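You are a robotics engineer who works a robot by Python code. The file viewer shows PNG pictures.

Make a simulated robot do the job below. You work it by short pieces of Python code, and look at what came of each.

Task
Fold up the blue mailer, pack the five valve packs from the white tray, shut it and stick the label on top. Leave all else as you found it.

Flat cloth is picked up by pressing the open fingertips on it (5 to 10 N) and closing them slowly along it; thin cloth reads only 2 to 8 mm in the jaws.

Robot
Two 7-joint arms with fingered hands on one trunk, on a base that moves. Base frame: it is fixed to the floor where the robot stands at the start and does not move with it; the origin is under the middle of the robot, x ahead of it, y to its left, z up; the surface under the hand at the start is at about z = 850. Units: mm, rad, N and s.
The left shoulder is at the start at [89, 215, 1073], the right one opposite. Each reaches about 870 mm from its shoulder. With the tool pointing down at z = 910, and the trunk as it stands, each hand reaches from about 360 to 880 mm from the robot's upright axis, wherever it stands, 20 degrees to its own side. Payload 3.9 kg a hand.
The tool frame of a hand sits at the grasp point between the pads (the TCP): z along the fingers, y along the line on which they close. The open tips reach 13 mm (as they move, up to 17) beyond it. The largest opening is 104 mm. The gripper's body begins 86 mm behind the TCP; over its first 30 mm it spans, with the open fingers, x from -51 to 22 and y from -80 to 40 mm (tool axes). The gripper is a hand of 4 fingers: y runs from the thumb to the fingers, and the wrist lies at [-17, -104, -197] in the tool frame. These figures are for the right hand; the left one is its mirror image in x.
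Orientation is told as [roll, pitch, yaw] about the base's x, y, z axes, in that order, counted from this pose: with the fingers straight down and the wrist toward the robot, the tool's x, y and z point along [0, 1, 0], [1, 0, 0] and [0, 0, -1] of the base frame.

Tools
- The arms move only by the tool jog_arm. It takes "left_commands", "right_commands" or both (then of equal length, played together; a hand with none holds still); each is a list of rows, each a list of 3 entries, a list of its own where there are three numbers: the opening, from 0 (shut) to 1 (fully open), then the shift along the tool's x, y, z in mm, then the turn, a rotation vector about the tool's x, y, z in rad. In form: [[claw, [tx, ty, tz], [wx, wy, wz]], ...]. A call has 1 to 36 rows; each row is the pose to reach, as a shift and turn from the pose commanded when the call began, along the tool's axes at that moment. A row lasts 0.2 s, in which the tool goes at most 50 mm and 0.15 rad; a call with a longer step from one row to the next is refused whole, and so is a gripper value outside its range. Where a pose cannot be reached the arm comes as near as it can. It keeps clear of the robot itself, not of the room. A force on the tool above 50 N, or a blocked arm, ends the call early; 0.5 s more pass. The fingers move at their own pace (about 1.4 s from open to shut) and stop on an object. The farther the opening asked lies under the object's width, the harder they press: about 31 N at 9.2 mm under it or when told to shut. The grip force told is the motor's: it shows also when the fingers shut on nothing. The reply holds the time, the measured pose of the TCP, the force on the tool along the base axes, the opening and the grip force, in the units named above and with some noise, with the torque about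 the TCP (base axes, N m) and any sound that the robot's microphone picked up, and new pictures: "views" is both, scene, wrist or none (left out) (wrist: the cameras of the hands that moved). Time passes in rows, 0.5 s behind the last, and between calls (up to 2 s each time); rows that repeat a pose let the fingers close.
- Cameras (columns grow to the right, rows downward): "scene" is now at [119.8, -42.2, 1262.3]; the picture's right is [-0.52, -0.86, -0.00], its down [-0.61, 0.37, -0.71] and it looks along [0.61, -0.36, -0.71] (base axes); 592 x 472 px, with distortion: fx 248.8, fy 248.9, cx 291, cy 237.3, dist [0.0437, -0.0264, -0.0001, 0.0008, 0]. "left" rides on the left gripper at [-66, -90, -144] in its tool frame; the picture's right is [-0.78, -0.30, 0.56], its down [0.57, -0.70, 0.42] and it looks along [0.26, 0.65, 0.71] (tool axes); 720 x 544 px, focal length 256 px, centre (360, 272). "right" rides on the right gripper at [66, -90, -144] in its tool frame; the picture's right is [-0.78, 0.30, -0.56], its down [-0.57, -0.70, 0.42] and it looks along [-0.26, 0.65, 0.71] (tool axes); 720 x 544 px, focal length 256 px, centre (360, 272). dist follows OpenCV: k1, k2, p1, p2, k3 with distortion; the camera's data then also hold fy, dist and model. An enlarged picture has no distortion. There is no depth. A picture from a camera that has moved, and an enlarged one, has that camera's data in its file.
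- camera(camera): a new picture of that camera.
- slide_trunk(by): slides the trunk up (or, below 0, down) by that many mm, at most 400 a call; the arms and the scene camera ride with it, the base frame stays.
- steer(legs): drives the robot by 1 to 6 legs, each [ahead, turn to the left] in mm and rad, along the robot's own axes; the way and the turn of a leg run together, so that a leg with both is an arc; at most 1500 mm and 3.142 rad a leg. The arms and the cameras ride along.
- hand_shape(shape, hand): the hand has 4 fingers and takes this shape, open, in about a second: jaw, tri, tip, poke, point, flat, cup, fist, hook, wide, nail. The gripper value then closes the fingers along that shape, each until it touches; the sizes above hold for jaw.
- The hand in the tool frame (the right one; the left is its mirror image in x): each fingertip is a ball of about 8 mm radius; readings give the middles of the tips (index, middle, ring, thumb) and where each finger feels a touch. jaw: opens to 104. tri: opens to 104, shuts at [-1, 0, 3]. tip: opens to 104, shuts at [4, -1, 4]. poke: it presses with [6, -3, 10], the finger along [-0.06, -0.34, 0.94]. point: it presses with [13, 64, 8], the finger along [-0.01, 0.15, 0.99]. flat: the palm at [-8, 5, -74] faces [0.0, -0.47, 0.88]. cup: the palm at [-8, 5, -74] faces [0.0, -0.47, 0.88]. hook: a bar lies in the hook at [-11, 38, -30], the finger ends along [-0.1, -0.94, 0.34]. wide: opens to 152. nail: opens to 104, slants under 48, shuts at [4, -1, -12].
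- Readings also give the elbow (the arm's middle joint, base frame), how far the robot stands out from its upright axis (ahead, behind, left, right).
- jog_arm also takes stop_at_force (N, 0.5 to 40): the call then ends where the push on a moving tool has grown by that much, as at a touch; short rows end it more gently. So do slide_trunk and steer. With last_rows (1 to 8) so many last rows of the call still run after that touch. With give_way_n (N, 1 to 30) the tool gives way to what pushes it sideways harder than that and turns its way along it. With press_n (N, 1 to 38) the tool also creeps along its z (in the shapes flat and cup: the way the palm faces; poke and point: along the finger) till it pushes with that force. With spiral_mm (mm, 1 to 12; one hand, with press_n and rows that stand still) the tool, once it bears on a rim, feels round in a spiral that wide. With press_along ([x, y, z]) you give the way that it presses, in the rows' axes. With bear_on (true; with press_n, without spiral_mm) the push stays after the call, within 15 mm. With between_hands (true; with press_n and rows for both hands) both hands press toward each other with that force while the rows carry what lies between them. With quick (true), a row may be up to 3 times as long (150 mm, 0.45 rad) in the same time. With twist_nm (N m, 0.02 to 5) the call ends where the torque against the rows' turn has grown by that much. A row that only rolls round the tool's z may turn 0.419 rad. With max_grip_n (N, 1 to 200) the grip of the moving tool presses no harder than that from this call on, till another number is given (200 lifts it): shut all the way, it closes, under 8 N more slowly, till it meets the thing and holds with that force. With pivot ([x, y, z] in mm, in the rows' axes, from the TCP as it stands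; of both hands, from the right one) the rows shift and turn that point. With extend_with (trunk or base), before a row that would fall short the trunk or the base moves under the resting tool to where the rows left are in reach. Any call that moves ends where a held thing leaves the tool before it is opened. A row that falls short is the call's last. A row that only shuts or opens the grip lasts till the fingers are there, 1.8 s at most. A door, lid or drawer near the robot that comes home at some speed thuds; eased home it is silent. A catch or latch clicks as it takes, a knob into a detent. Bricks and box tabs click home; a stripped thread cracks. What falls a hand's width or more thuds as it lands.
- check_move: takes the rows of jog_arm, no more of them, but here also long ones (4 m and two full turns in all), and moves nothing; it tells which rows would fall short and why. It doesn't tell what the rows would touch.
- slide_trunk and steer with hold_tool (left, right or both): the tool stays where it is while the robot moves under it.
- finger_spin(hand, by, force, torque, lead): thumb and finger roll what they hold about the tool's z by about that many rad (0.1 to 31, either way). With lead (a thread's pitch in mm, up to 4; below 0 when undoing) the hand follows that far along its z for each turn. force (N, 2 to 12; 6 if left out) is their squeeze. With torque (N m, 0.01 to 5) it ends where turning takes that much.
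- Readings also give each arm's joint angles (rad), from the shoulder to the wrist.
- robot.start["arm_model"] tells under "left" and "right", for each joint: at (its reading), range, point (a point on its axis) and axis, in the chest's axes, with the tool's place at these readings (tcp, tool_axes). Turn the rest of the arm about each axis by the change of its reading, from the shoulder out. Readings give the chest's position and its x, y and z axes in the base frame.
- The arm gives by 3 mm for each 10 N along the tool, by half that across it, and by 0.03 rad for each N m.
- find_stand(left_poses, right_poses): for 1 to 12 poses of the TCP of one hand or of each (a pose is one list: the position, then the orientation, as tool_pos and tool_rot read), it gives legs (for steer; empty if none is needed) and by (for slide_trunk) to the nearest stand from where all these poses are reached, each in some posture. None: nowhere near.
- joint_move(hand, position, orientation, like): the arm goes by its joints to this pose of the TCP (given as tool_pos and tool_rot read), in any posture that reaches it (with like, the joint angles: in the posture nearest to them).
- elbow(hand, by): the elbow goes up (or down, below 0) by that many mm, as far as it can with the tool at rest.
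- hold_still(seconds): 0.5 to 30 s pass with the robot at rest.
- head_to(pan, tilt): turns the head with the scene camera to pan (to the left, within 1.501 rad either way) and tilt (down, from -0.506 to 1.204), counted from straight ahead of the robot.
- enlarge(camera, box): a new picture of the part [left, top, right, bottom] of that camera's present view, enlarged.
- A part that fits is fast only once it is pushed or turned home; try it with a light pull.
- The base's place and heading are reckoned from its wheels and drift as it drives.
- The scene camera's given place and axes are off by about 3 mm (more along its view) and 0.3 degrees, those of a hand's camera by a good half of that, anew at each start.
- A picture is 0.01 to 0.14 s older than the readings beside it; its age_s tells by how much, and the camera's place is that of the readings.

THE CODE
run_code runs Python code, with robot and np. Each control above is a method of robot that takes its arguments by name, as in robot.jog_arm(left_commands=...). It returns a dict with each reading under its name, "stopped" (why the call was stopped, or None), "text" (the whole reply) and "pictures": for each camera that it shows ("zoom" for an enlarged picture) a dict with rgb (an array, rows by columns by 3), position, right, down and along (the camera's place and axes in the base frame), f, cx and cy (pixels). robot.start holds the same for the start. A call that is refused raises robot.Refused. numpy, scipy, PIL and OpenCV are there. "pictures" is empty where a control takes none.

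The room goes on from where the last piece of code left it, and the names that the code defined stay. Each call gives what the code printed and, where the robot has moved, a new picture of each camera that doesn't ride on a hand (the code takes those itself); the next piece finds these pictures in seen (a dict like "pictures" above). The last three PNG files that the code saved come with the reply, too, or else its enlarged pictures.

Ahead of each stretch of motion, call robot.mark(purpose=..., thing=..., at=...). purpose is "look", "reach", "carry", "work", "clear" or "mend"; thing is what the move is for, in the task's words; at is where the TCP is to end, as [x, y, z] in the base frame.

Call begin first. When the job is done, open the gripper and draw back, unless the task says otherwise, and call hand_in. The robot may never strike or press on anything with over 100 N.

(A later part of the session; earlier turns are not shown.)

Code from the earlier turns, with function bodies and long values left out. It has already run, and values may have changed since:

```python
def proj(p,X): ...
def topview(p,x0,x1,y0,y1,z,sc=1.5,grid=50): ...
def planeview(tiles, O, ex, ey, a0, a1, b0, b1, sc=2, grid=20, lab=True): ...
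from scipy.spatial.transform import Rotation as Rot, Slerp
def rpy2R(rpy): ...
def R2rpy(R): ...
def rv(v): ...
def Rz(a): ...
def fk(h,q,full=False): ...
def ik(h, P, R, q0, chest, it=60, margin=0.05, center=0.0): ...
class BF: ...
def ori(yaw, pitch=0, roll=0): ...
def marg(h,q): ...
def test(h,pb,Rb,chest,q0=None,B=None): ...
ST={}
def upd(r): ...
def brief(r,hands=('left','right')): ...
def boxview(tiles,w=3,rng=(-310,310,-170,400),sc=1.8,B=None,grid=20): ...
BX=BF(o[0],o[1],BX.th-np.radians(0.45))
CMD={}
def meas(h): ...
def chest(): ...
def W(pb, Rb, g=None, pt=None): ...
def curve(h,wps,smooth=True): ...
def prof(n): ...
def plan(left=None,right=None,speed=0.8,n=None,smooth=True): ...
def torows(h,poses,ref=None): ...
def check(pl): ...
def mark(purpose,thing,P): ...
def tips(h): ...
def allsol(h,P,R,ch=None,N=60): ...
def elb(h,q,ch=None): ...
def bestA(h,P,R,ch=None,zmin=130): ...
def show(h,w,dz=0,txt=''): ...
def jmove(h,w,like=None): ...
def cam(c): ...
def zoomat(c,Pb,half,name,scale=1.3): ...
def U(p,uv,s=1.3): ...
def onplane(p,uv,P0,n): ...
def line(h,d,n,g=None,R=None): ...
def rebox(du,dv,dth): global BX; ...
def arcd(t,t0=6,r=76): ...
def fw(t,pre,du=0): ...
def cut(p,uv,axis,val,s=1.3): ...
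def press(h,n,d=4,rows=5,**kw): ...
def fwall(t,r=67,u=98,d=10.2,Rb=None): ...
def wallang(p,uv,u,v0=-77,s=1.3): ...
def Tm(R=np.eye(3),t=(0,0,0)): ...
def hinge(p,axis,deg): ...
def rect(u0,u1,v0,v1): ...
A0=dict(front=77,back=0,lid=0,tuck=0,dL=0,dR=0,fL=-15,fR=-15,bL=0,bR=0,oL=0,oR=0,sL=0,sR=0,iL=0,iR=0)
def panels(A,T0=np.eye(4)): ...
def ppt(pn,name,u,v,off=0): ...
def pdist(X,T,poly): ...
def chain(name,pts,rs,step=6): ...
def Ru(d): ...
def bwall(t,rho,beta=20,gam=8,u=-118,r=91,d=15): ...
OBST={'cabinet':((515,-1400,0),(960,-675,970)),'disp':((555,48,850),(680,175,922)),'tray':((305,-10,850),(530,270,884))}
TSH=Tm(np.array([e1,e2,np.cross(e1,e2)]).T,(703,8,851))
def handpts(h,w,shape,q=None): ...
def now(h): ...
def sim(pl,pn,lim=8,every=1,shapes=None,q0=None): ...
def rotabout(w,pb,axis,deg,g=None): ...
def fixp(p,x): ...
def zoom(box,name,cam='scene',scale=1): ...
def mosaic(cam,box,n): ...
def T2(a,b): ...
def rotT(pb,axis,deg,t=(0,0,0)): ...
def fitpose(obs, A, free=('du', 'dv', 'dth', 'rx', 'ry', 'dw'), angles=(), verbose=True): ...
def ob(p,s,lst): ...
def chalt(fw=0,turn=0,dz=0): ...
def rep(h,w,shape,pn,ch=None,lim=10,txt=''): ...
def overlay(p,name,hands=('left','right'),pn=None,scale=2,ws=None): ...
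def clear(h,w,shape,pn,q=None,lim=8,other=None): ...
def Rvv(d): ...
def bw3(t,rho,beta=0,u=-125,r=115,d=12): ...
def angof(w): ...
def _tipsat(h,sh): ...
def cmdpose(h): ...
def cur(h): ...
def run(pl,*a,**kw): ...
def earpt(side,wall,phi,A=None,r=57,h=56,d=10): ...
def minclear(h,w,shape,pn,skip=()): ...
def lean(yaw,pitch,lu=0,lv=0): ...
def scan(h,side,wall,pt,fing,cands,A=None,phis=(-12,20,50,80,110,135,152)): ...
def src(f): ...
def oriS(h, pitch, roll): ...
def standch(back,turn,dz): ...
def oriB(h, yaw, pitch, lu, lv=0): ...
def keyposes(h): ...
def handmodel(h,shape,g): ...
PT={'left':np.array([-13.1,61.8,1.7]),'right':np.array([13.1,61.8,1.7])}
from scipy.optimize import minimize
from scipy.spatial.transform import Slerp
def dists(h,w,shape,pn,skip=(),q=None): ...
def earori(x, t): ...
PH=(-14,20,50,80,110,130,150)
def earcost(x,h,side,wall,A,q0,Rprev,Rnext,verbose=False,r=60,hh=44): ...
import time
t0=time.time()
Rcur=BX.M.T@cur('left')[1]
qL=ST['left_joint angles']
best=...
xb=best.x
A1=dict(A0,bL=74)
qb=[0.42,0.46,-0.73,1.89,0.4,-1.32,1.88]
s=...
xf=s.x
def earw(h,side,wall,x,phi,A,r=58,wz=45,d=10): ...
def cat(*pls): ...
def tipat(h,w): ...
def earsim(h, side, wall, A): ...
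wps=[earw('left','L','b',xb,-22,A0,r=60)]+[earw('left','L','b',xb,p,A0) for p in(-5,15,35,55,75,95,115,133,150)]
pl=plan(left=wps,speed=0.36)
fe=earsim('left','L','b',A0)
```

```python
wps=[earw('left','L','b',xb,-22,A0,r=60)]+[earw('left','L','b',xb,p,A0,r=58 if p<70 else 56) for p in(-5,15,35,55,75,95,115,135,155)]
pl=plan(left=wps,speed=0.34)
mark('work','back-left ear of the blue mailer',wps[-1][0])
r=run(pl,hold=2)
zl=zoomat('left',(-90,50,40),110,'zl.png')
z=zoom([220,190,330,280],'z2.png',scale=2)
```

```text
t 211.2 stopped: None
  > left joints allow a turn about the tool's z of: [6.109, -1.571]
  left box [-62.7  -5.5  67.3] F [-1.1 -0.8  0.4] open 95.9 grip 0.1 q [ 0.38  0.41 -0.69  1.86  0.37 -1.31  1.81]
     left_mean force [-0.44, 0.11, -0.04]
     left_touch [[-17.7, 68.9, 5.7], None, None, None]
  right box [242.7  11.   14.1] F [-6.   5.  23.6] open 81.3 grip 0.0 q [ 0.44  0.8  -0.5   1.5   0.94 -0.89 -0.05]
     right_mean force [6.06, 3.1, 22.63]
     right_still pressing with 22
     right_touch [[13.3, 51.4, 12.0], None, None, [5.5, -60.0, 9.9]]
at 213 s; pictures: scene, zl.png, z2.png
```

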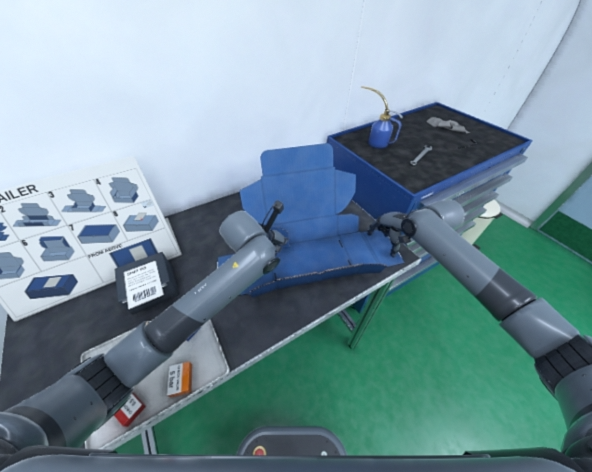

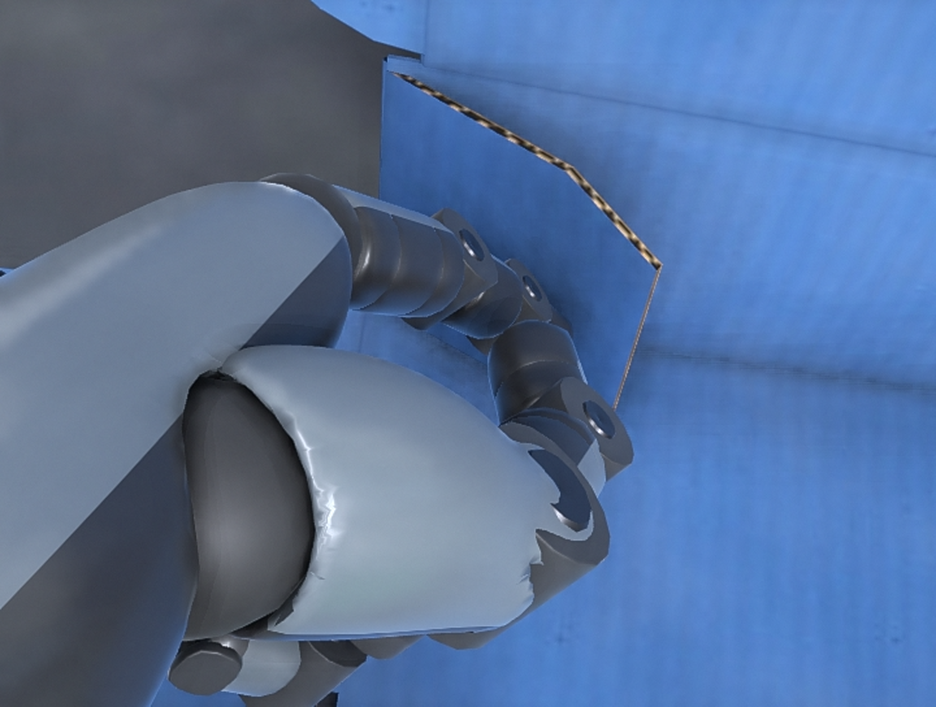

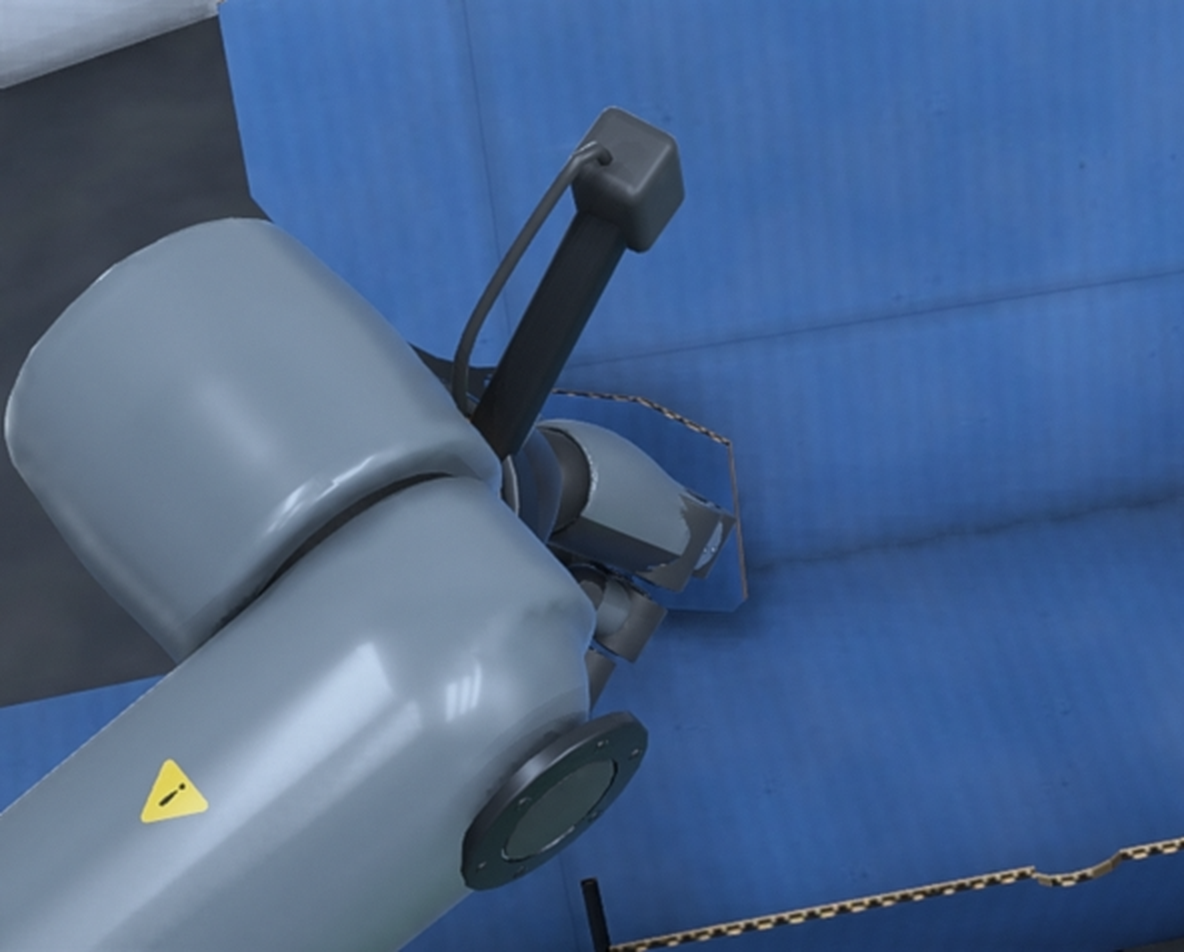

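```python
obs=ob(zl,1.3,[((660,266),'bL',(-191,135),0),((570,168),'bL',(-165,148.5),0),((385,57),'back',(-118.5,153),0)])+ob(z,2,[((732,443),'bL',(-191,135),0),((638,398),'bL',(-165,148.5),0),((747,597),'bL',(-191,84),0),((589,880),'base',(-115,-25),1.5)])
res,pn=fitpose(obs,dict(A0,bL=140),free=('du','dv'),angles=('back','bL'))
print(ST['left_fingertips'],ST['right_fingertips'])
```

```text
{'du': 0.73, 'dv': -3.66, 'back': 66.37, 'bL': 153.58} res [-0.5 -0.4 -1.  -1.1 -0.2  0.4  0.3  0.2  1.5 -0.   0.3  0.9 -0.2 -0.4]
[[-13.3, 61.8, -0.3], [11.3, -7.2, -56.6], [29.8, -10.6, -60.5], [-19.1, 30.4, -26.0]] [[11.5, 49.0, 5.2], [-12.1, -3.3, -45.7], [-30.1, -7.2, -55.3], [1.6, -53.1, 1.7]]
at 213 s; pictures: none, as the robot has not moved
```

```python
rebox(0.7,-2.4,0.6)
A1=dict(A0,bL=81)
Rb1=earori(xb,1);Rf0=earori(xf,0)
def sl(a,b,t): return Slerp([0,1],Rot.from_matrix([a,b]))(t).as_matrix()
P_=PT['left']
wps=[W((-98,22,47),Rb1,1,pt=P_),W((-135,-8,62),sl(Rb1,Rf0,0.2),1,pt=P_),W((-185,-60,100),sl(Rb1,Rf0,0.55),1,pt=P_),W((-190,-122,92),sl(Rb1,Rf0,0.9),1,pt=P_),earw('left','L','f',xf,-30,A1,r=60)]
pl1=plan(left=wps,speed=0.55)
print([np.round(tipat('left',w)).tolist() for w in pl1['left']])
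sim(pl1,panels(A1),lim=14)
sv=CMD['left'];CMD['left']=wps[-1][:2]
wps2=[earw('left','L','f',xf,p,A1,r=58 if p<70 else 56) for p in(-8,15,35,55,75,95,115,135,155)]
CMD['left']=sv
pl=plan(left=wps+wps2,speed=0.42);fe=earsim('left','L','f',A1)
print(len(pl['left']),[np.round(tipat('left',w)).tolist() for w in pl['left']])
sim(pl,lambda i:fe(pl['left'][i]) if i>14 else panels(A1),lim=12);check(pl)
```

```text
BX [ 506.60857277 -328.79157333  850.        ] -15.819999999999999
[[-77.0, 49.0, 45.0], [-87.0, 35.0, 46.0], [-104.0, 16.0, 48.0], [-123.0, 2.0, 56.0], [-139.0, -11.0, 64.0], [-158.0, -27.0, 77.0], [-174.0, -42.0, 91.0], [-184.0, -58.0, 100.0], [-188.0, -77.0, 101.0], [-190.0, -98.0, 100.0], [-191.0, -117.0, 96.0], [-185.0, -124.0, 81.0], [-176.0, -125.0, 63.0], [-169.0, -126.0, 51.0], [-165.0, -126.0, 45.0]]
0 l bL/middle2:-0 bL/middle1:2 bL/ring:3 bL/index2:3 bL/index1:7  
1 l bL/index2:-2 bL/index1:-1 bL/middle2:4 bL/middle1:5  
2 l bL/index1:-5 bL/index2:-1 bL/index0:1  
3 l bL/index0:6 bL/index1:9  
14 l   [-0.41 -0.   -0.97  1.95 -1.11 -1.43  2.18]
38 [[-76.0, 50.0, 45.0], [-84.0, 39.0, 46.0], [-98.0, 23.0, 47.0], [-114.0, 8.0, 52.0], [-127.0, -1.0, 58.0], [-141.0, -13.0, 65.0], [-156.0, -26.0, 76.0], [-171.0, -38.0, 88.0], [-181.0, -51.0, 97.0], [-186.0, -65.0, 101.0], [-188.0, -82.0, 101.0], [-190.0, -99.0, 100.0], [-191.0, -115.0, 97.0], [-188.0, -123.0, 87.0], [-179.0, -124.0, 70.0], [-170.0, -125.0, 53.0], [-170.0, -115.0, 45.0], [-176.0, -99.0, 45.0], [-178.0, -90.0, 45.0], [-178.0, -83.0, 45.0], [-176.0, -75.0, 45.0], [-174.0, -67.0, 45.0], [-171.0, -59.0, 45.0], [-166.0, -51.0, 45.0], [-161.0, -45.0, 45.0], [-155.0, -40.0, 45.0], [-147.0, -36.0, 45.0], [-140.0, -32.0, 45.0], [-132.0, -30.0, 45.0], [-124.0, -28.0, 45.0], [-116.0, -29.0, 45.0], [-108.0, -30.0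, 45.0], [-100.0, -31.0, 45.0], [-93.0, -35.0, 45.0], [-85.0, -39.0, 45.0], [-79.0, -45.0, 45.0], [-74.0, -50.0, 45.0], [-72.0, -53.0, 45.0]]
0 l bL/middle2:-0 bL/ring:1 bL/middle1:3 bL/index2:3 bL/index1:8  
1 l bL/index2:-1 bL/middle2:1 bL/index1:1 bL/middle1:2  
2 l bL/index1:-5 bL/index2:-5 bL/index0:7  
3 l bL/index0:0 bL/index1:0 bL/index2:10  
4 l bL/index0:9  
16 l fL/index0:9  
17 l fL/index0:1 fL/index1:5  
18 l fL/index0:1 fL/index1:5  
19 l fL/index0:0 fL/index1:4  
20 l fL/index0:2 fL/index1:7  
21 l fL/index0:2 fL/index1:6  
22 l fL/index0:2 fL/index1:7 fL/thumb0:10  
23 l fL/index0:1 fL/index1:7 fL/thumb0:8  
24 l fL/index0:1 fL/thumb0:6 fL/index1:7  
25 l fL/index0:1 fL/thumb0:5 fL/index1:8  
26 l fL/index0:1 fL/thumb0:4 fL/index1:8  
27 l fL/index0:0 fL/thumb0:3 fL/index1:8 fL/thumb1:11  
28 l fL/index0:0 fL/thumb0:3 fL/index1:9 fL/thumb1:10  
29 l fL/index0:-0 fL/thumb0:3 fL/index1:9 fL/thumb1:10  
30 l fL/index0:2 fL/thumb0:5 fL/thumb1:10  
31 l fL/index0:1 fL/thumb0:5 fL/thumb1:11  
32 l fL/index0:2 fL/thumb0:6 fL/thumb1:11  
33 l fL/index0:1 fL/thumb0:7  
34 l fL/index0:1 fL/thumb0:7  
35 l fL/index0:-3 fL/thumb0:6 fL/index1:11  
36 l fL/index0:-8 fL/thumb0:1 fL/index1:5  
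37 l fL/index0:-8 fL/thumb0:-0 fL/index1:1  [ 0.52  0.75 -0.8   2.06  1.02 -1.31  1.53]
rows [38]
every row is in reach
left fingertips at the last pose, as now bent (base frame): [[477.0, -245.0, 896.0], [465.0, -185.0, 965.0], [467.0, -165.0, 962.0], [471.0, -232.0, 935.0]]
at 215 s; pictures: scene
```

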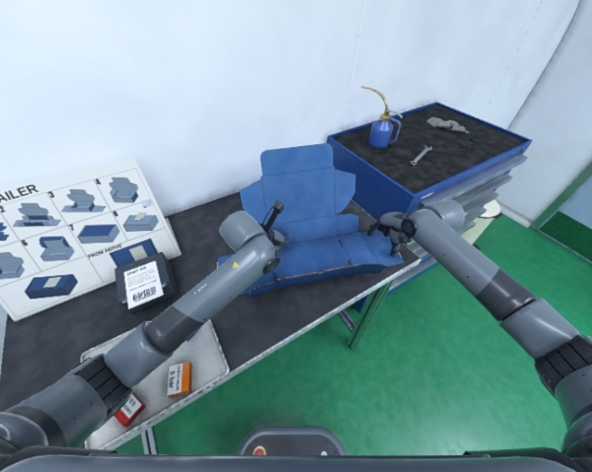

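```python
xf2=np.array(xf)+[0,0,0,5,-7,0]
wps2=[earw('left','L','f',xf2,p,A1,r=58 if p<70 else 56,wz=46) for p in(-8,15,35,55,75,95,115,135,155)]
pl=plan(left=wps+wps2,speed=0.48)
k=[i for i,w in enumerate(pl['left']) if tipat('left',w)[1]<-110][-1]
print(len(pl['left']),k)
mark('work','front-left ear of the blue mailer',wps2[-1][0])
r=run(pl,hold=2)
zl=zoomat('left',(-90,-50,40),120,'zl.png')
z=zoom([215,190,375,310],'z2.png',scale=2)
```

```text
34 14
t 223.9 stopped: None
  > left joints allow a turn about the tool's z of: [2.967, -2.269]
  left box [ -86.4 -101.    85.1] F [-1.2 -0.6 -0.2] open 0.0 grip 0.0 q [ 0.34  0.39 -0.52  1.98  0.85 -1.65  1.44]
     left_mean force [0.45, 0.52, 0.18]
     left_touch [[-13.2, 61.3, 5.7], None, None, None]
  right box [242.7  10.9  12.9] F [-3.7  4.7 24.1] open 84.6 grip 0.0 q [ 0.44  0.8  -0.5   1.5   0.94 -0.89 -0.04]
     right_mean force [5.31, 2.62, 22.96]
     right_still pressing with 22
     right_touch [[15.2, 53.4, 11.7], None, None, [5.1, -58.9, 10.5]]
at 225 s; pictures: scene, zl.png, z2.png
```

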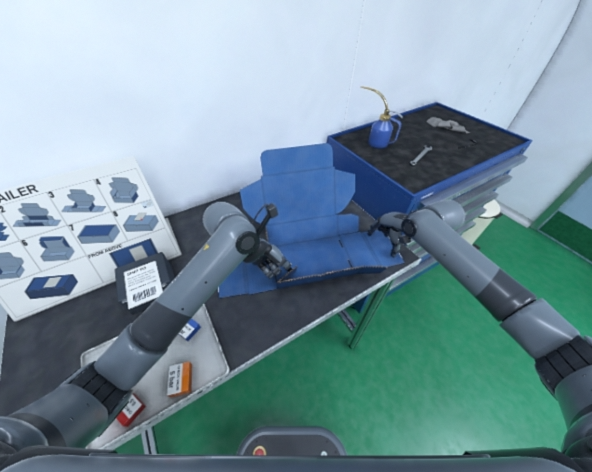

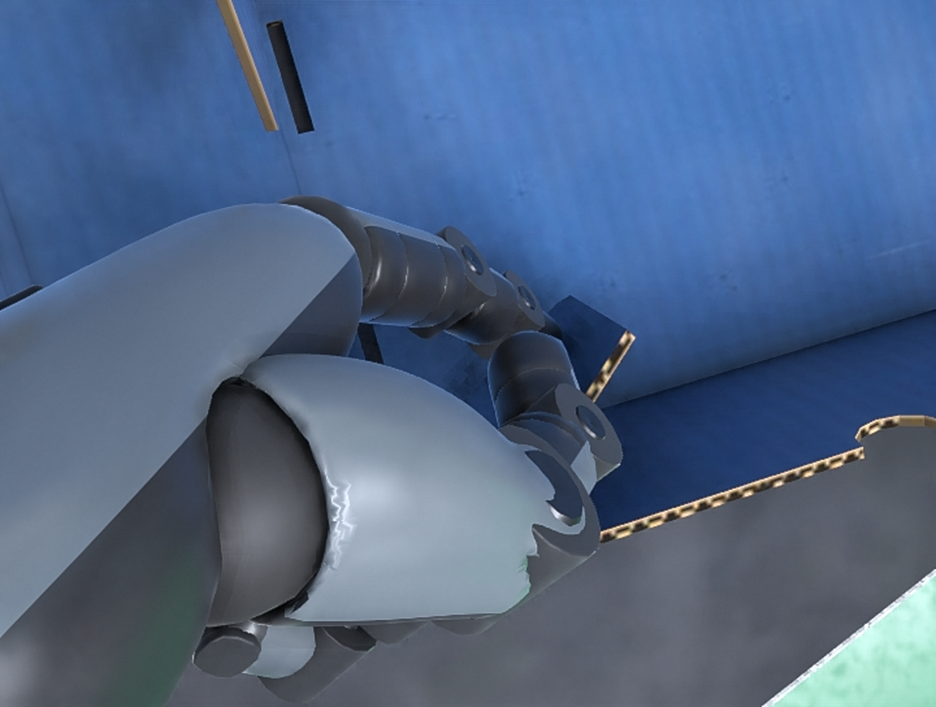

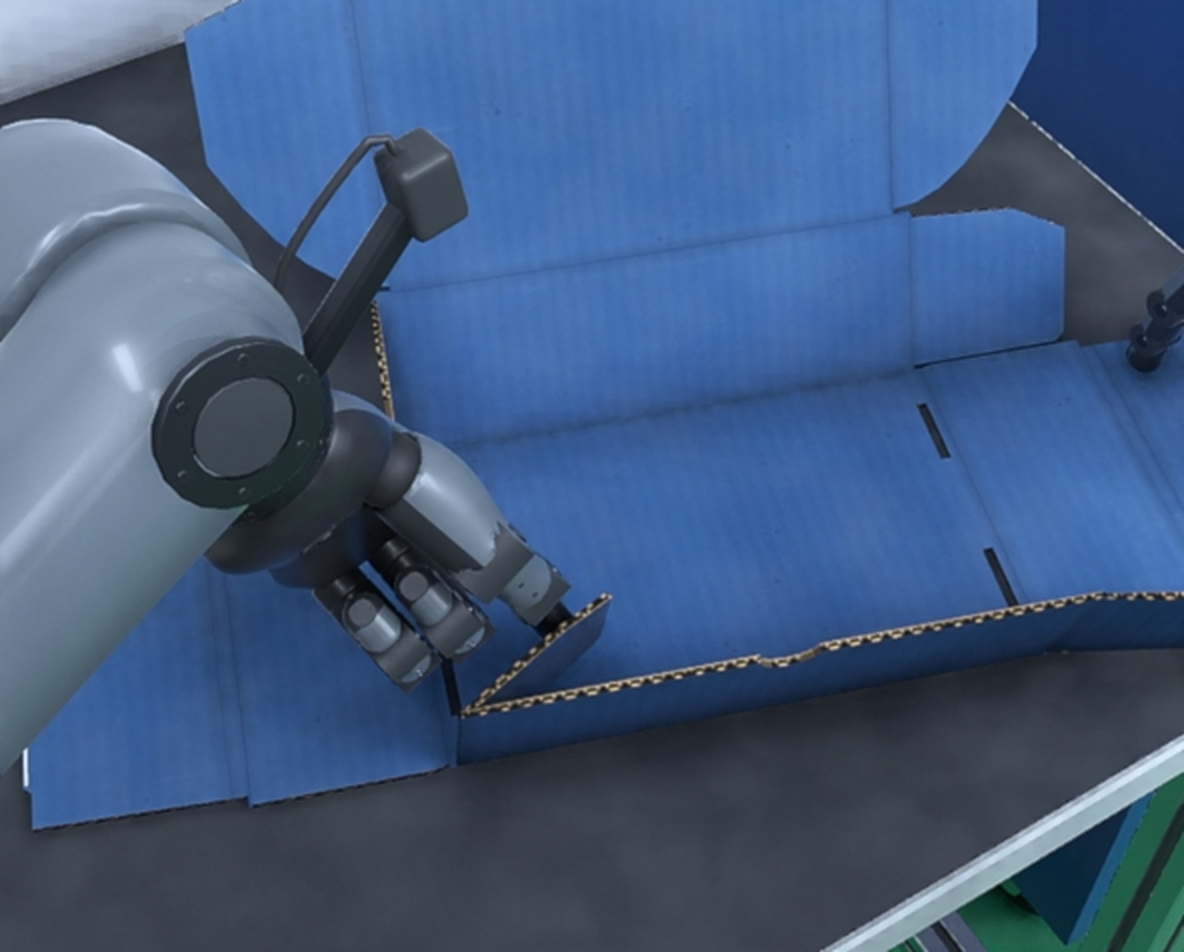

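```python
obs=ob(zl,1.3,[((630,334),'fL',(-191,-135),0),((861,452),'front',(-10.5,-153),0),((275,23),'base',(-115,57),1.5),((306,131),'base',(-115,25),1.5),((271,130),'bL',(-191,84),0)])
obs+=ob(z,2,[((609,595),'fL',(-191,-135),0),((461,714),'front',(-118.5,-153),0),((760,658),'front',(-10.5,-153),0),((33,829),'iL',(-278,-71.5),1.5),((249,806),'oL',(-197.5,-78.5),1.5),((922,404),'base',(115,57),1.5),((945,457),'base',(115,25),1.5),((988,549),'base',(115,-25),1.5),((912,212),'back',(118.5,153),0),((374,293),'back',(-118.5,153),0)])
res,pn=fitpose(obs,dict(A1,fL=140),free=('du','dv','dth'),angles=('front','fL','back','bL'))
```

```text
{'du': 0.92, 'dv': -0.52, 'dth': -0.32, 'front': 73.28, 'fL': 148.44, 'back': 63.24, 'bL': 87.14} res [-0.6  2.   0.2  1.7 -0.4 -0.2  0.   0.5  0.1  0.4 -0.5 -0.9 -0.1 -1.4
  0.7 -1.4  0.  -0.4  1.  -1.  -0.  -0.3  0.8  0.3  0.  -0.2 -1.  -0.1
 -0.   0.3]
at 225 s; pictures: none, as the robot has not moved
```

```python
A2=dict(A1,front=73.3,fL=148.4,back=63.2,bL=87)
z=zoom([200,135,420,305],'z2.png',scale=2)
overlay(z,'ov.png',hands=(),pn=panels(A2,rotT((0,0,0),(0,0,1),-0.32,(0.9,-0.5,0))),scale=2)
```

```text
at 227 s; pictures: z2.png, ov.png
```

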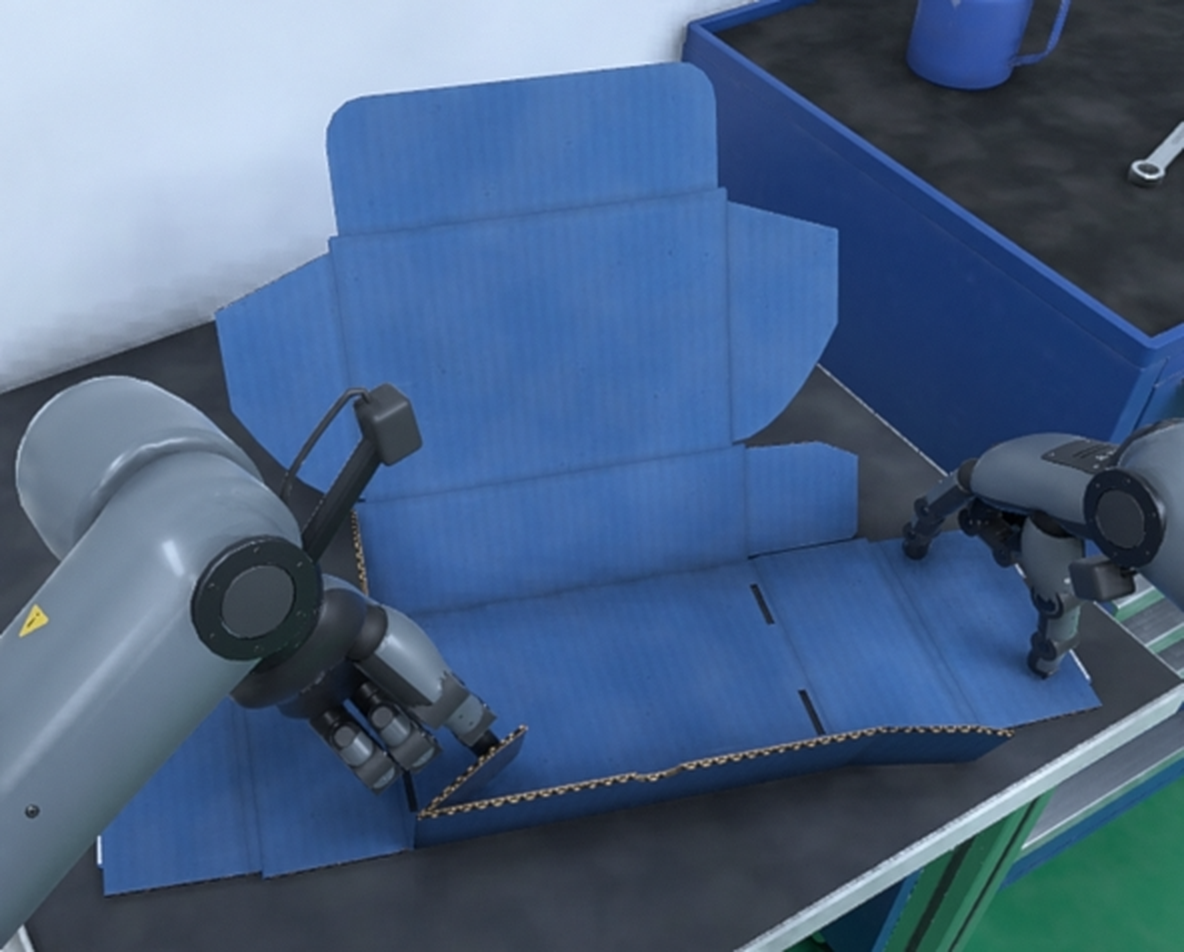

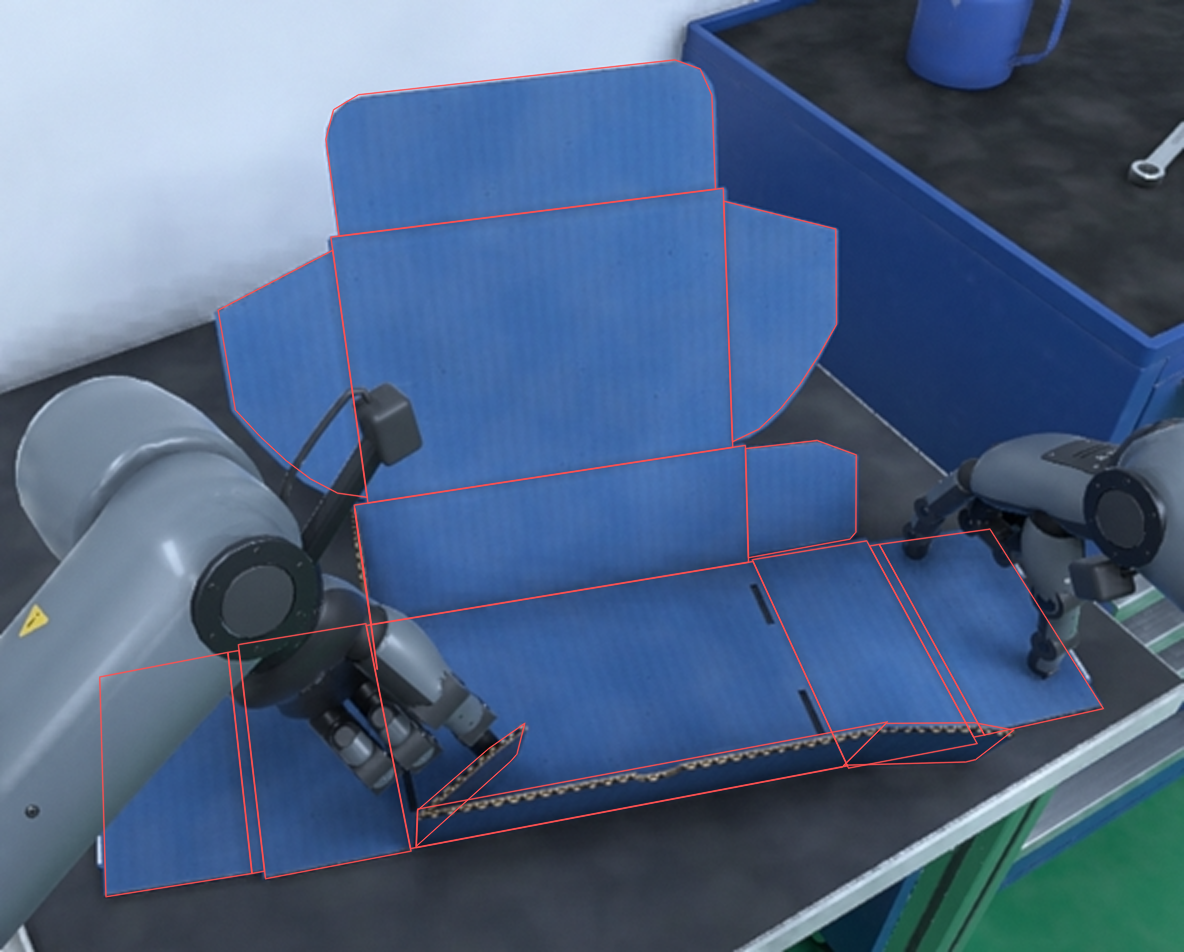

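```python
rebox(0.6,-0.5,-0.32)
A2=dict(A1,front=75,fL=82,back=63.2,bL=87.5)
def edgept(A,name,r,off=8.3):
    # ball centre resting on the ear's top edge at r from its hinge
    s=1 if name[1]=='R' else -1;t=1 if name[0]=='b' else -1
    h,n=(74-2.5*r/46.5,np.array([0.054,1])) if r<46.5 else (71.5-(r-46.5)*13.5/26,np.array([0.46,0.887]))
    return ppt(panels(A),name,s*(118.5+r+off*n[0]),t*(77+h+off*n[1]))
Rf1=earori(xf2,1);Rn=earori(xb,0.75);print(np.round(Rn,2))
E0=edgept(A2,'bL',56);print(E0)
wps=[W((-88,-25,56),Rf1,1,pt=P_),W((-104,10,92),sl(Rf1,Rn,0.5),1,pt=P_),W((E0[0]+4,E0[1]-12,E0[2]+14),sl(Rf1,Rn,0.93),1,pt=P_),W(E0+[0,0,7],Rn,1,pt=P_)]
pl=plan(left=wps,speed=0.55)
print([np.round(tipat('left',w)).tolist() for w in pl['left']])
sim(pl,panels(A2),lim=12);check(pl)
for a in(70,80,90):
    A=dict(A2,back=a);w=W(edgept(A,'bL',54),Rn,1,pt=P_);print(a,np.round(edgept(A,'bL',54),1),clear('left',w,'point',panels(A),lim=15))
```

```text
BX [ 505.96394166 -329.23253901  850.        ] -16.139999999999997
[[-0.58 -0.31  0.76]
 [-0.62  0.77 -0.15]
 [-0.54 -0.55 -0.64]]
[-121.10922451   56.99122905   94.43326357]
[[-76.0, -46.0, 48.0], [-85.0, -32.0, 53.0], [-92.0, -13.0, 66.0], [-96.0, -5.0, 76.0], [-100.0, 2.0, 84.0], [-104.0, 9.0, 92.0], [-108.0, 19.0, 98.0], [-112.0, 30.0, 104.0], [-116.0, 41.0, 108.0], [-119.0, 51.0, 106.0], [-121.0, 57.0, 101.0]]
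0 l fL/middle1:-7 fL/middle2:-7 fL/ring:5 fL/middle0:11 fL/index2:12  
1 l fL/middle1:1 fL/middle2:1 fL/index1:11 fL/index2:11  
9 l bL/index0:11  
10 l bL/index0:7  [ 0.5   0.77 -0.71  2.06  0.75 -1.27  2.04]
rows [11]
every row is in reach
left fingertips at the last pose, as now bent (base frame): [[596.0, -227.0, 952.0], [547.0, -178.0, 1013.0], [538.0, -161.0, 1008.0], [580.0, -217.0, 990.0]]
70 [-121.    48.4   91.7] bL/index0:-0
80 [-121.    33.1   85.4] bL/index0:-0
90 [-121.    19.2   76.5] bL/index0:-0 bL/index1:14
at 229 s; pictures: scene
```

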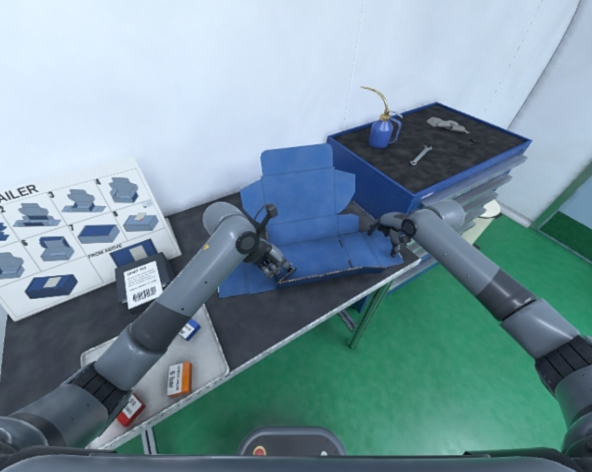

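```python
mark('reach','back wall of the blue mailer (by its left ear)',wps[-1][0])
r=run(pl)
zl=zoomat('left',(-120,10,50),130,'zl.png')
z=zoom([200,160,400,310],'z2.png',scale=2)
overlay(zl,'ov.png',hands=(),pn=panels(A2),scale=1.3)
print(tips('left')[0])
```

```text
t 232.4 stopped: None
  > left joints allow a turn about the tool's z of: [1.222, -1.396]
  left box [-111.1    2.5  128.1] F [ 0.5 -0.5  0.2] open 0.0 grip 0.1 q [ 0.32  0.38 -0.44  2.01  0.52 -1.5   1.74]
  right box [242.1  13.3  12.8] F [-4.3  6.2 22.7] open 85.5 grip 0.0 q [ 0.44  0.8  -0.5   1.5   0.94 -0.89 -0.05]
     right_still pressing with 22
     right_touch [[14.6, 52.5, 11.6], None, None, [4.8, -60.2, 9.9]]
[-124.31611172   58.46992147  100.09722996]
at 234 s; pictures: scene, zl.png, z2.png, ov.png
```

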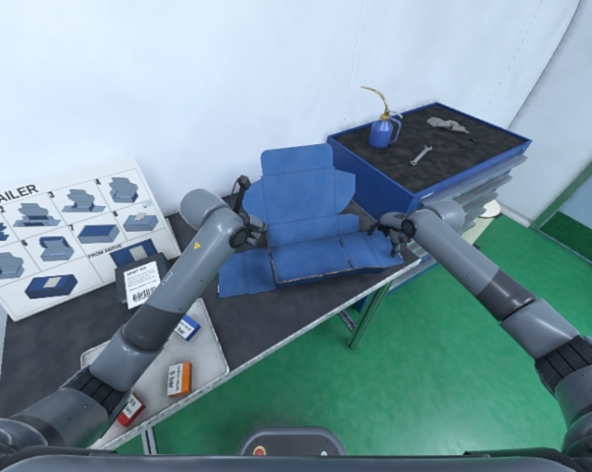

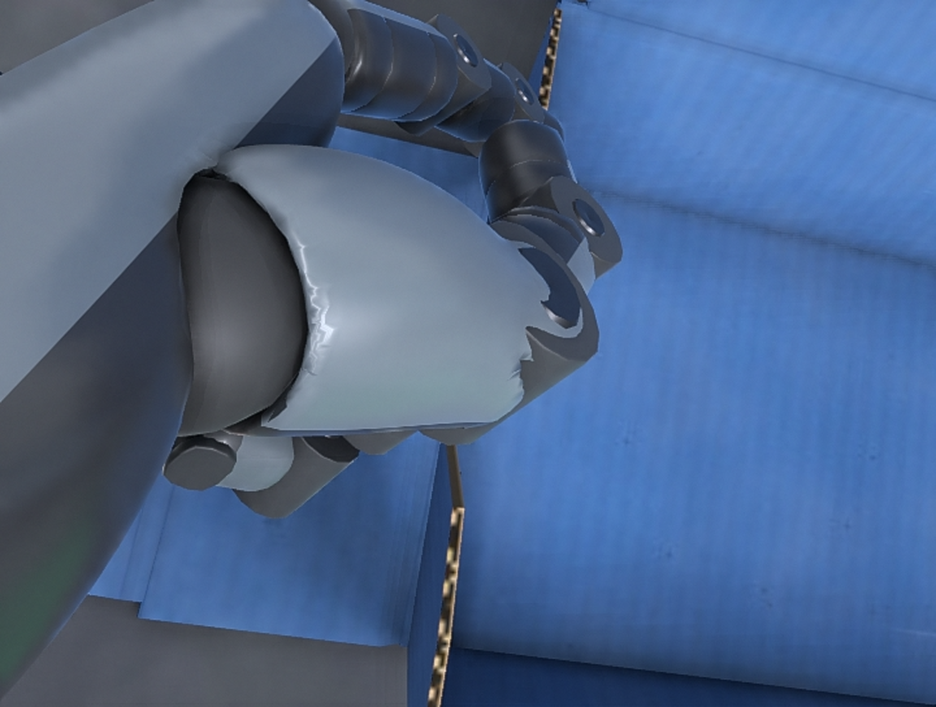

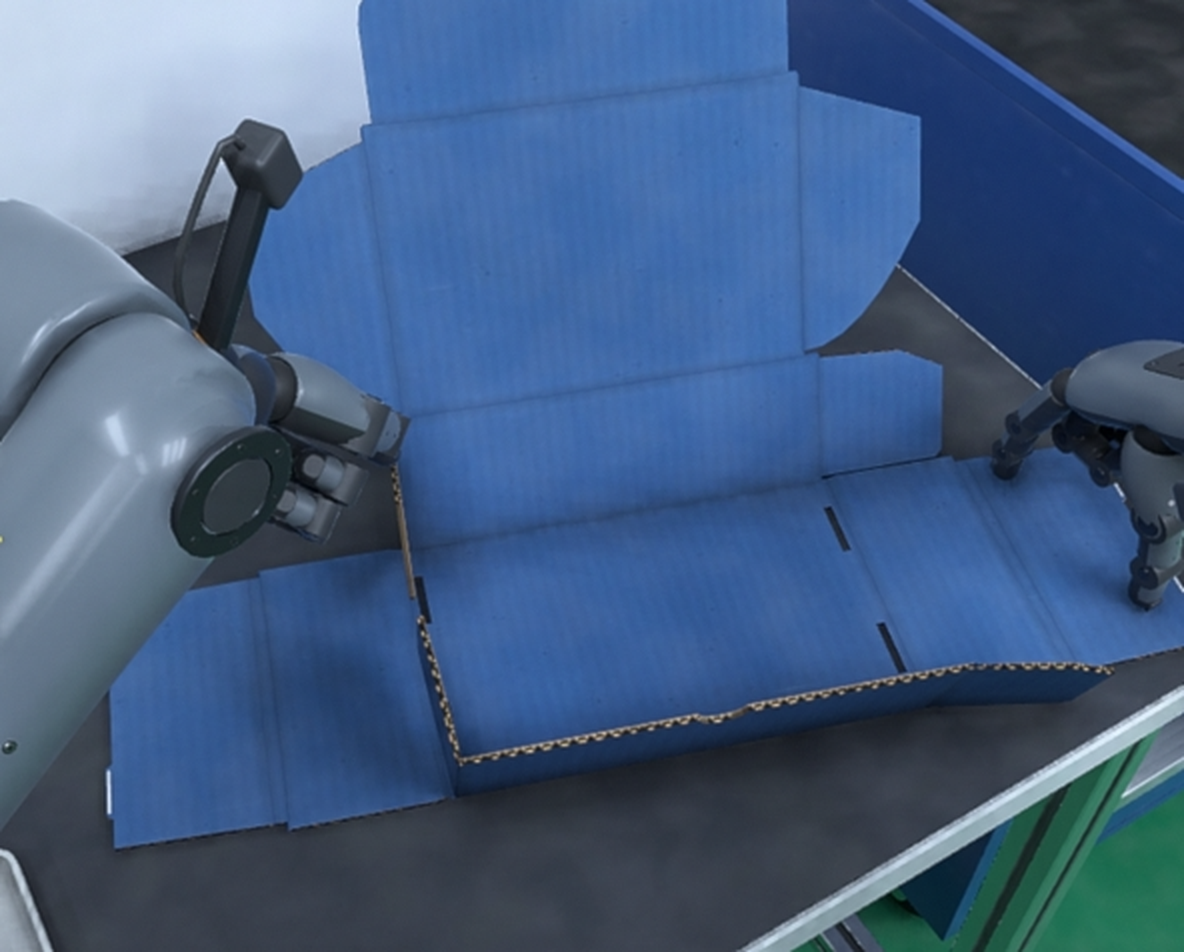

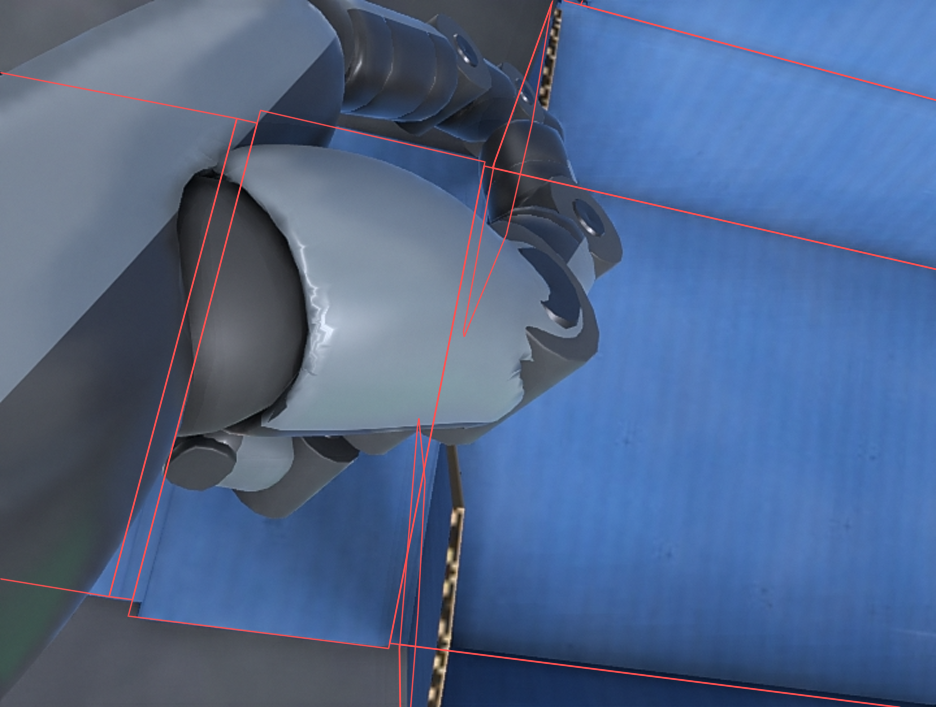

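```python
obs=ob(z,2,[((460,763),'front',(-118.5,-153),0),((697,718),'front',(-10.5,-153),0),((421,617),'fL',(-191,-135),0),((396,470),'bL',(-191,135),0),((413,597),'bL',(-191,84),0),((115,849),'iL',(-278,-71.5),1.5),((290,829),'oL',(-197.5,-78.5),1.5),((260,571),'oL',(-197.5,78.5),1.5),((827,507),'base',(115,57),1.5),((847,549),'base',(115,25),1.5),((882,624),'base',(115,-25),1.5),((818,352),'back',(118.5,153),0),((362,126),'lid',(-110.5,304),0),((797,72),'lid',(110.5,304),0),((418,577),'base',(-115,57),1.5)])
res,pn=fitpose(obs,A2,free=('du','dv','dth'),angles=('front','fL','back','bL','lid'))
for k in range(3):
    zl=zoomat('left',(-120,10,50),130,'zl.png');print(np.round(BX.inv(zl['position']),1),np.round(BX.M.T@zl['along'],3),np.round(proj(zl,BX.p(ppt(pn,'oL',-197.5,-78.5,1.5)))*1.3),np.round(proj(zl,BX.p(ppt(pn,'fL',-165,-148.5,0)))*1.3))
overlay(zl,'ov.png',hands=('left',),pn=pn,scale=1.3)
```

```text
{'du': 0.26, 'dv': -0.87, 'dth': -0.07, 'front': 70.52, 'fL': 86.74, 'back': 57.5, 'bL': 87.35, 'lid': 8.45} res [-0.4 -0.3  1.9 -0.3  0.1  0.3  0.6  7.  -0.7 -7.2 -0.4 -0.4 -0.1 -0.2
  0.2 -0.1  0.6  0.5  0.5  1.4 -0.5  0.3 -2.4 -0.6  0.6  0.3 -0.5  0.4
  0.5 -0.4]
[-153.2   -4.6  304. ] [ 0.186  0.231 -0.955] [[125. 619.]] [[428. 650.]]
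[-153.2   -4.6  304. ] [ 0.186  0.231 -0.955] [[125. 619.]] [[428. 650.]]
[-153.2   -4.6  304. ] [ 0.186  0.231 -0.955] [[125. 619.]] [[428. 650.]]
at 238 s; pictures: zl.png, ov.png
```

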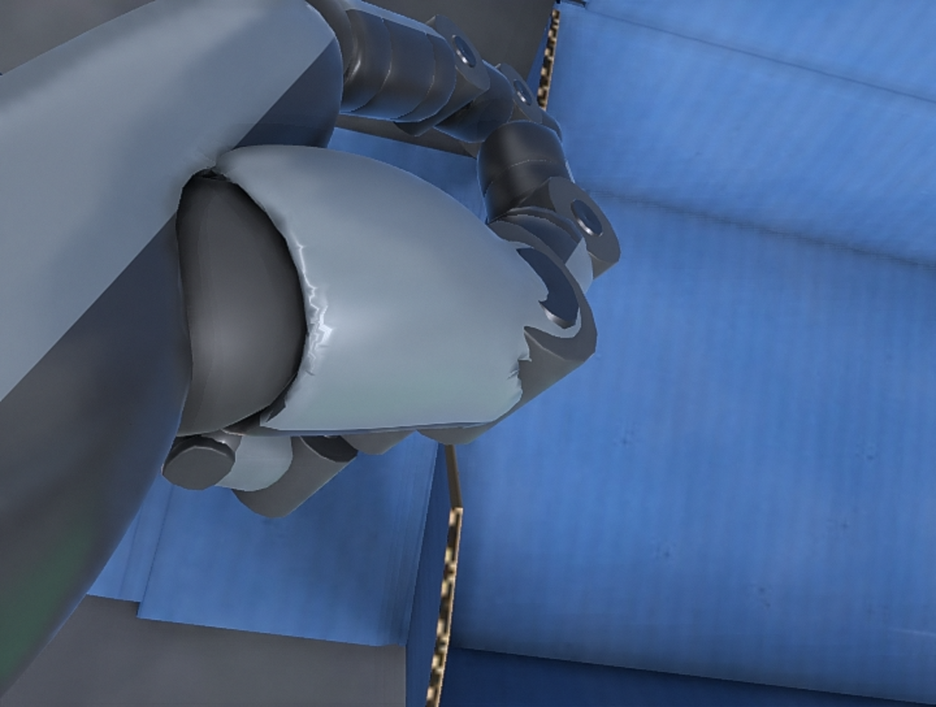

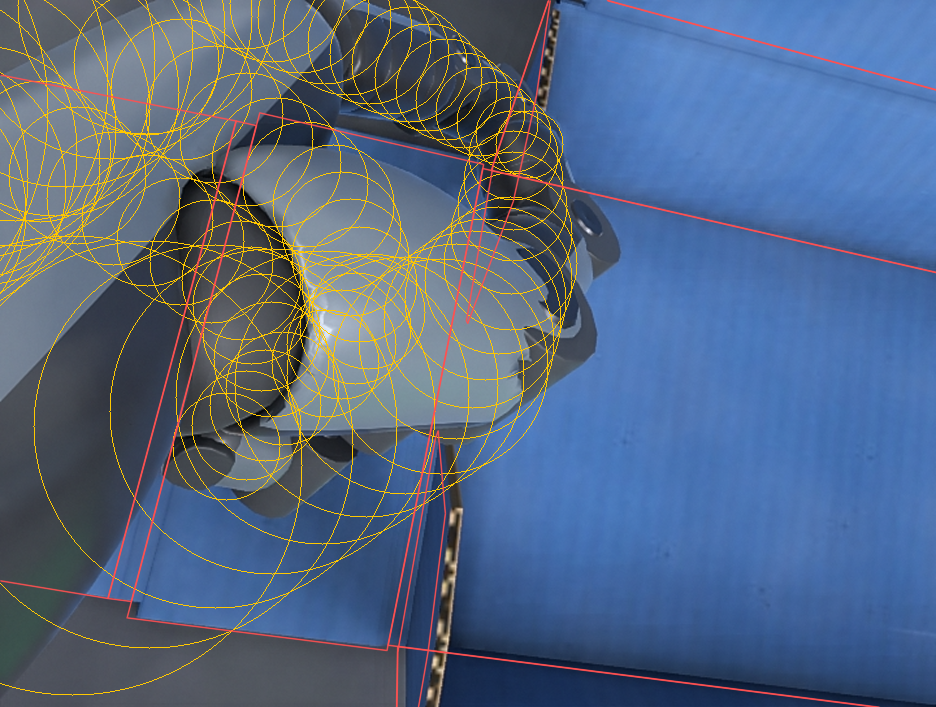

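```python
obs=[o for o in obs if not(o[2]=='bL' and o[3]==(-191,135))]
res,pn=fitpose(obs,A2,free=('du','dv','dth'),angles=('front','fL','back','bL'))
print('edge',cut(zl,(556,12),2,69),cut(zl,(542,106),2,81),' front ear corner',cut(zl,(457,511),2,84), np.round(ppt(pn,'fL',-165,-148.5),1))
P,R=meas('left');Pc,Rc=cur('left')
camP=np.array([-66,-90,-144.]);print('cam by meas',np.round(BX.inv(P+R@camP),1),'cam by cmd',np.round(BX.inv(Pc+Rc@camP),1),'given',np.round(BX.inv(zl['position']),1))
# tool pose from the picture's own camera data
Cc=np.array([zl['right'],zl['down'],zl['along']]).T
p=cam('left');Cw=np.array([p['right'],p['down'],p['along']]).T
Ct=np.array([[-0.78,-0.30,0.56],[0.57,-0.70,0.42],[0.26,0.65,0.71]]).T;u_,_,vt=np.linalg.svd(Ct);Ct=u_@vt
Rt=Cw@Ct.T;Pt=p['position']-Rt@camP
print('tip by cam',np.round(BX.inv(Pt+Rt@np.array(ST['left_fingertips'][0])),1),'cmd',np.round(BX.inv(Pc+Rc@np.array(ST['left_fingertips'][0])),1),ST['left_fingertips'][0])
```

```text
{'du': 0.11, 'dv': -0.32, 'dth': 0.05, 'front': 70.24, 'fL': 86.8, 'back': 64.22, 'bL': 87.19} res [-0.4 -0.2  1.9 -0.3  0.1  0.2  0.1  0.7 -0.4 -0.3 -0.1 -0.3 -0.1 -0.1
  0.1 -0.   0.   0.8 -0.9 -0.3  0.1  1.   0.1 -0.2 -0.8 -0.3  0.2 -0.6]
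edge [-116.3  107.6   69. ] [-117.3   75.    81. ]  front ear corner [-120.2  -27.6   84. ] [-120.9  -57.9   84.5]
cam by meas [-154.3   -4.8  305. ] cam by cmd [-153.    -5.7  306.7] given [-153.2   -4.6  304. ]
tip by cam [-123.6   58.1   99. ] cmd [-123.8   57.4  101.6] [-11.9, 62.8, -0.5]
at 240 s; pictures: none, as the robot has not moved
```

```python
PT['left']=P_=np.array([-12.3,62.4,0.0])
A2=dict(A2,front=70.3,fL=86.8,back=64,bL=87.3)
def nw(a,r,dw): 
    E=edgept(dict(A2,back=a),'bL',r);E[0]=-118.6;return W(E+[0,0,dw],Rn,1,pt=P_)
wps=[nw(64,56,1.5),nw(67,55.5,-1),nw(74,54.5,-1),nw(82,53.5,-1),nw(90,52,-1)]
pl=plan(left=wps,speed=0.17)
print([np.round(tipat('left',w)).tolist() for w in pl['left']])
mark('work','back wall of the blue mailer',wps[-1][0])
r=run(pl,hold=2)
z=zoom([200,160,400,310],'z2.png',scale=2)
zl=zoomat('left',(-120,10,50),130,'zl.png')
```

```text
[[-121.0, 57.0, 100.0], [-119.0, 56.0, 95.0], [-119.0, 49.0, 91.0], [-119.0, 41.0, 88.0], [-119.0, 33.0, 84.0], [-119.0, 27.0, 81.0], [-119.0, 23.0, 78.0], [-119.0, 21.0, 77.0]]
t 242.7 stopped: None
  > left joints allow a turn about the tool's z of: [1.222, -1.396]
  left box [-105.7  -36.   104.6] F [ 0.6 -2.7  3.1] open 96.2 grip 0.1 q [ 0.22  0.39 -0.52  2.09  0.44 -1.45  1.78]
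     left_mean force [-2.42, 0.6, 3.9]
     left_touch [[-8.0, 66.6, 5.3], None, None, None]
  right box [242.2  12.8  13. ] F [-4.1  7.3 22. ] open 85.4 grip 0.1 q [ 0.44  0.8  -0.5   1.5   0.94 -0.89 -0.05]
     right_mean force [7.49, 1.42, 22.1]
     right_still pressing with 22
     right_touch [[14.9, 51.1, 11.4], None, None, [5.1, -60.4, 9.8]]
at 244 s; pictures: scene, z2.png, zl.png
```

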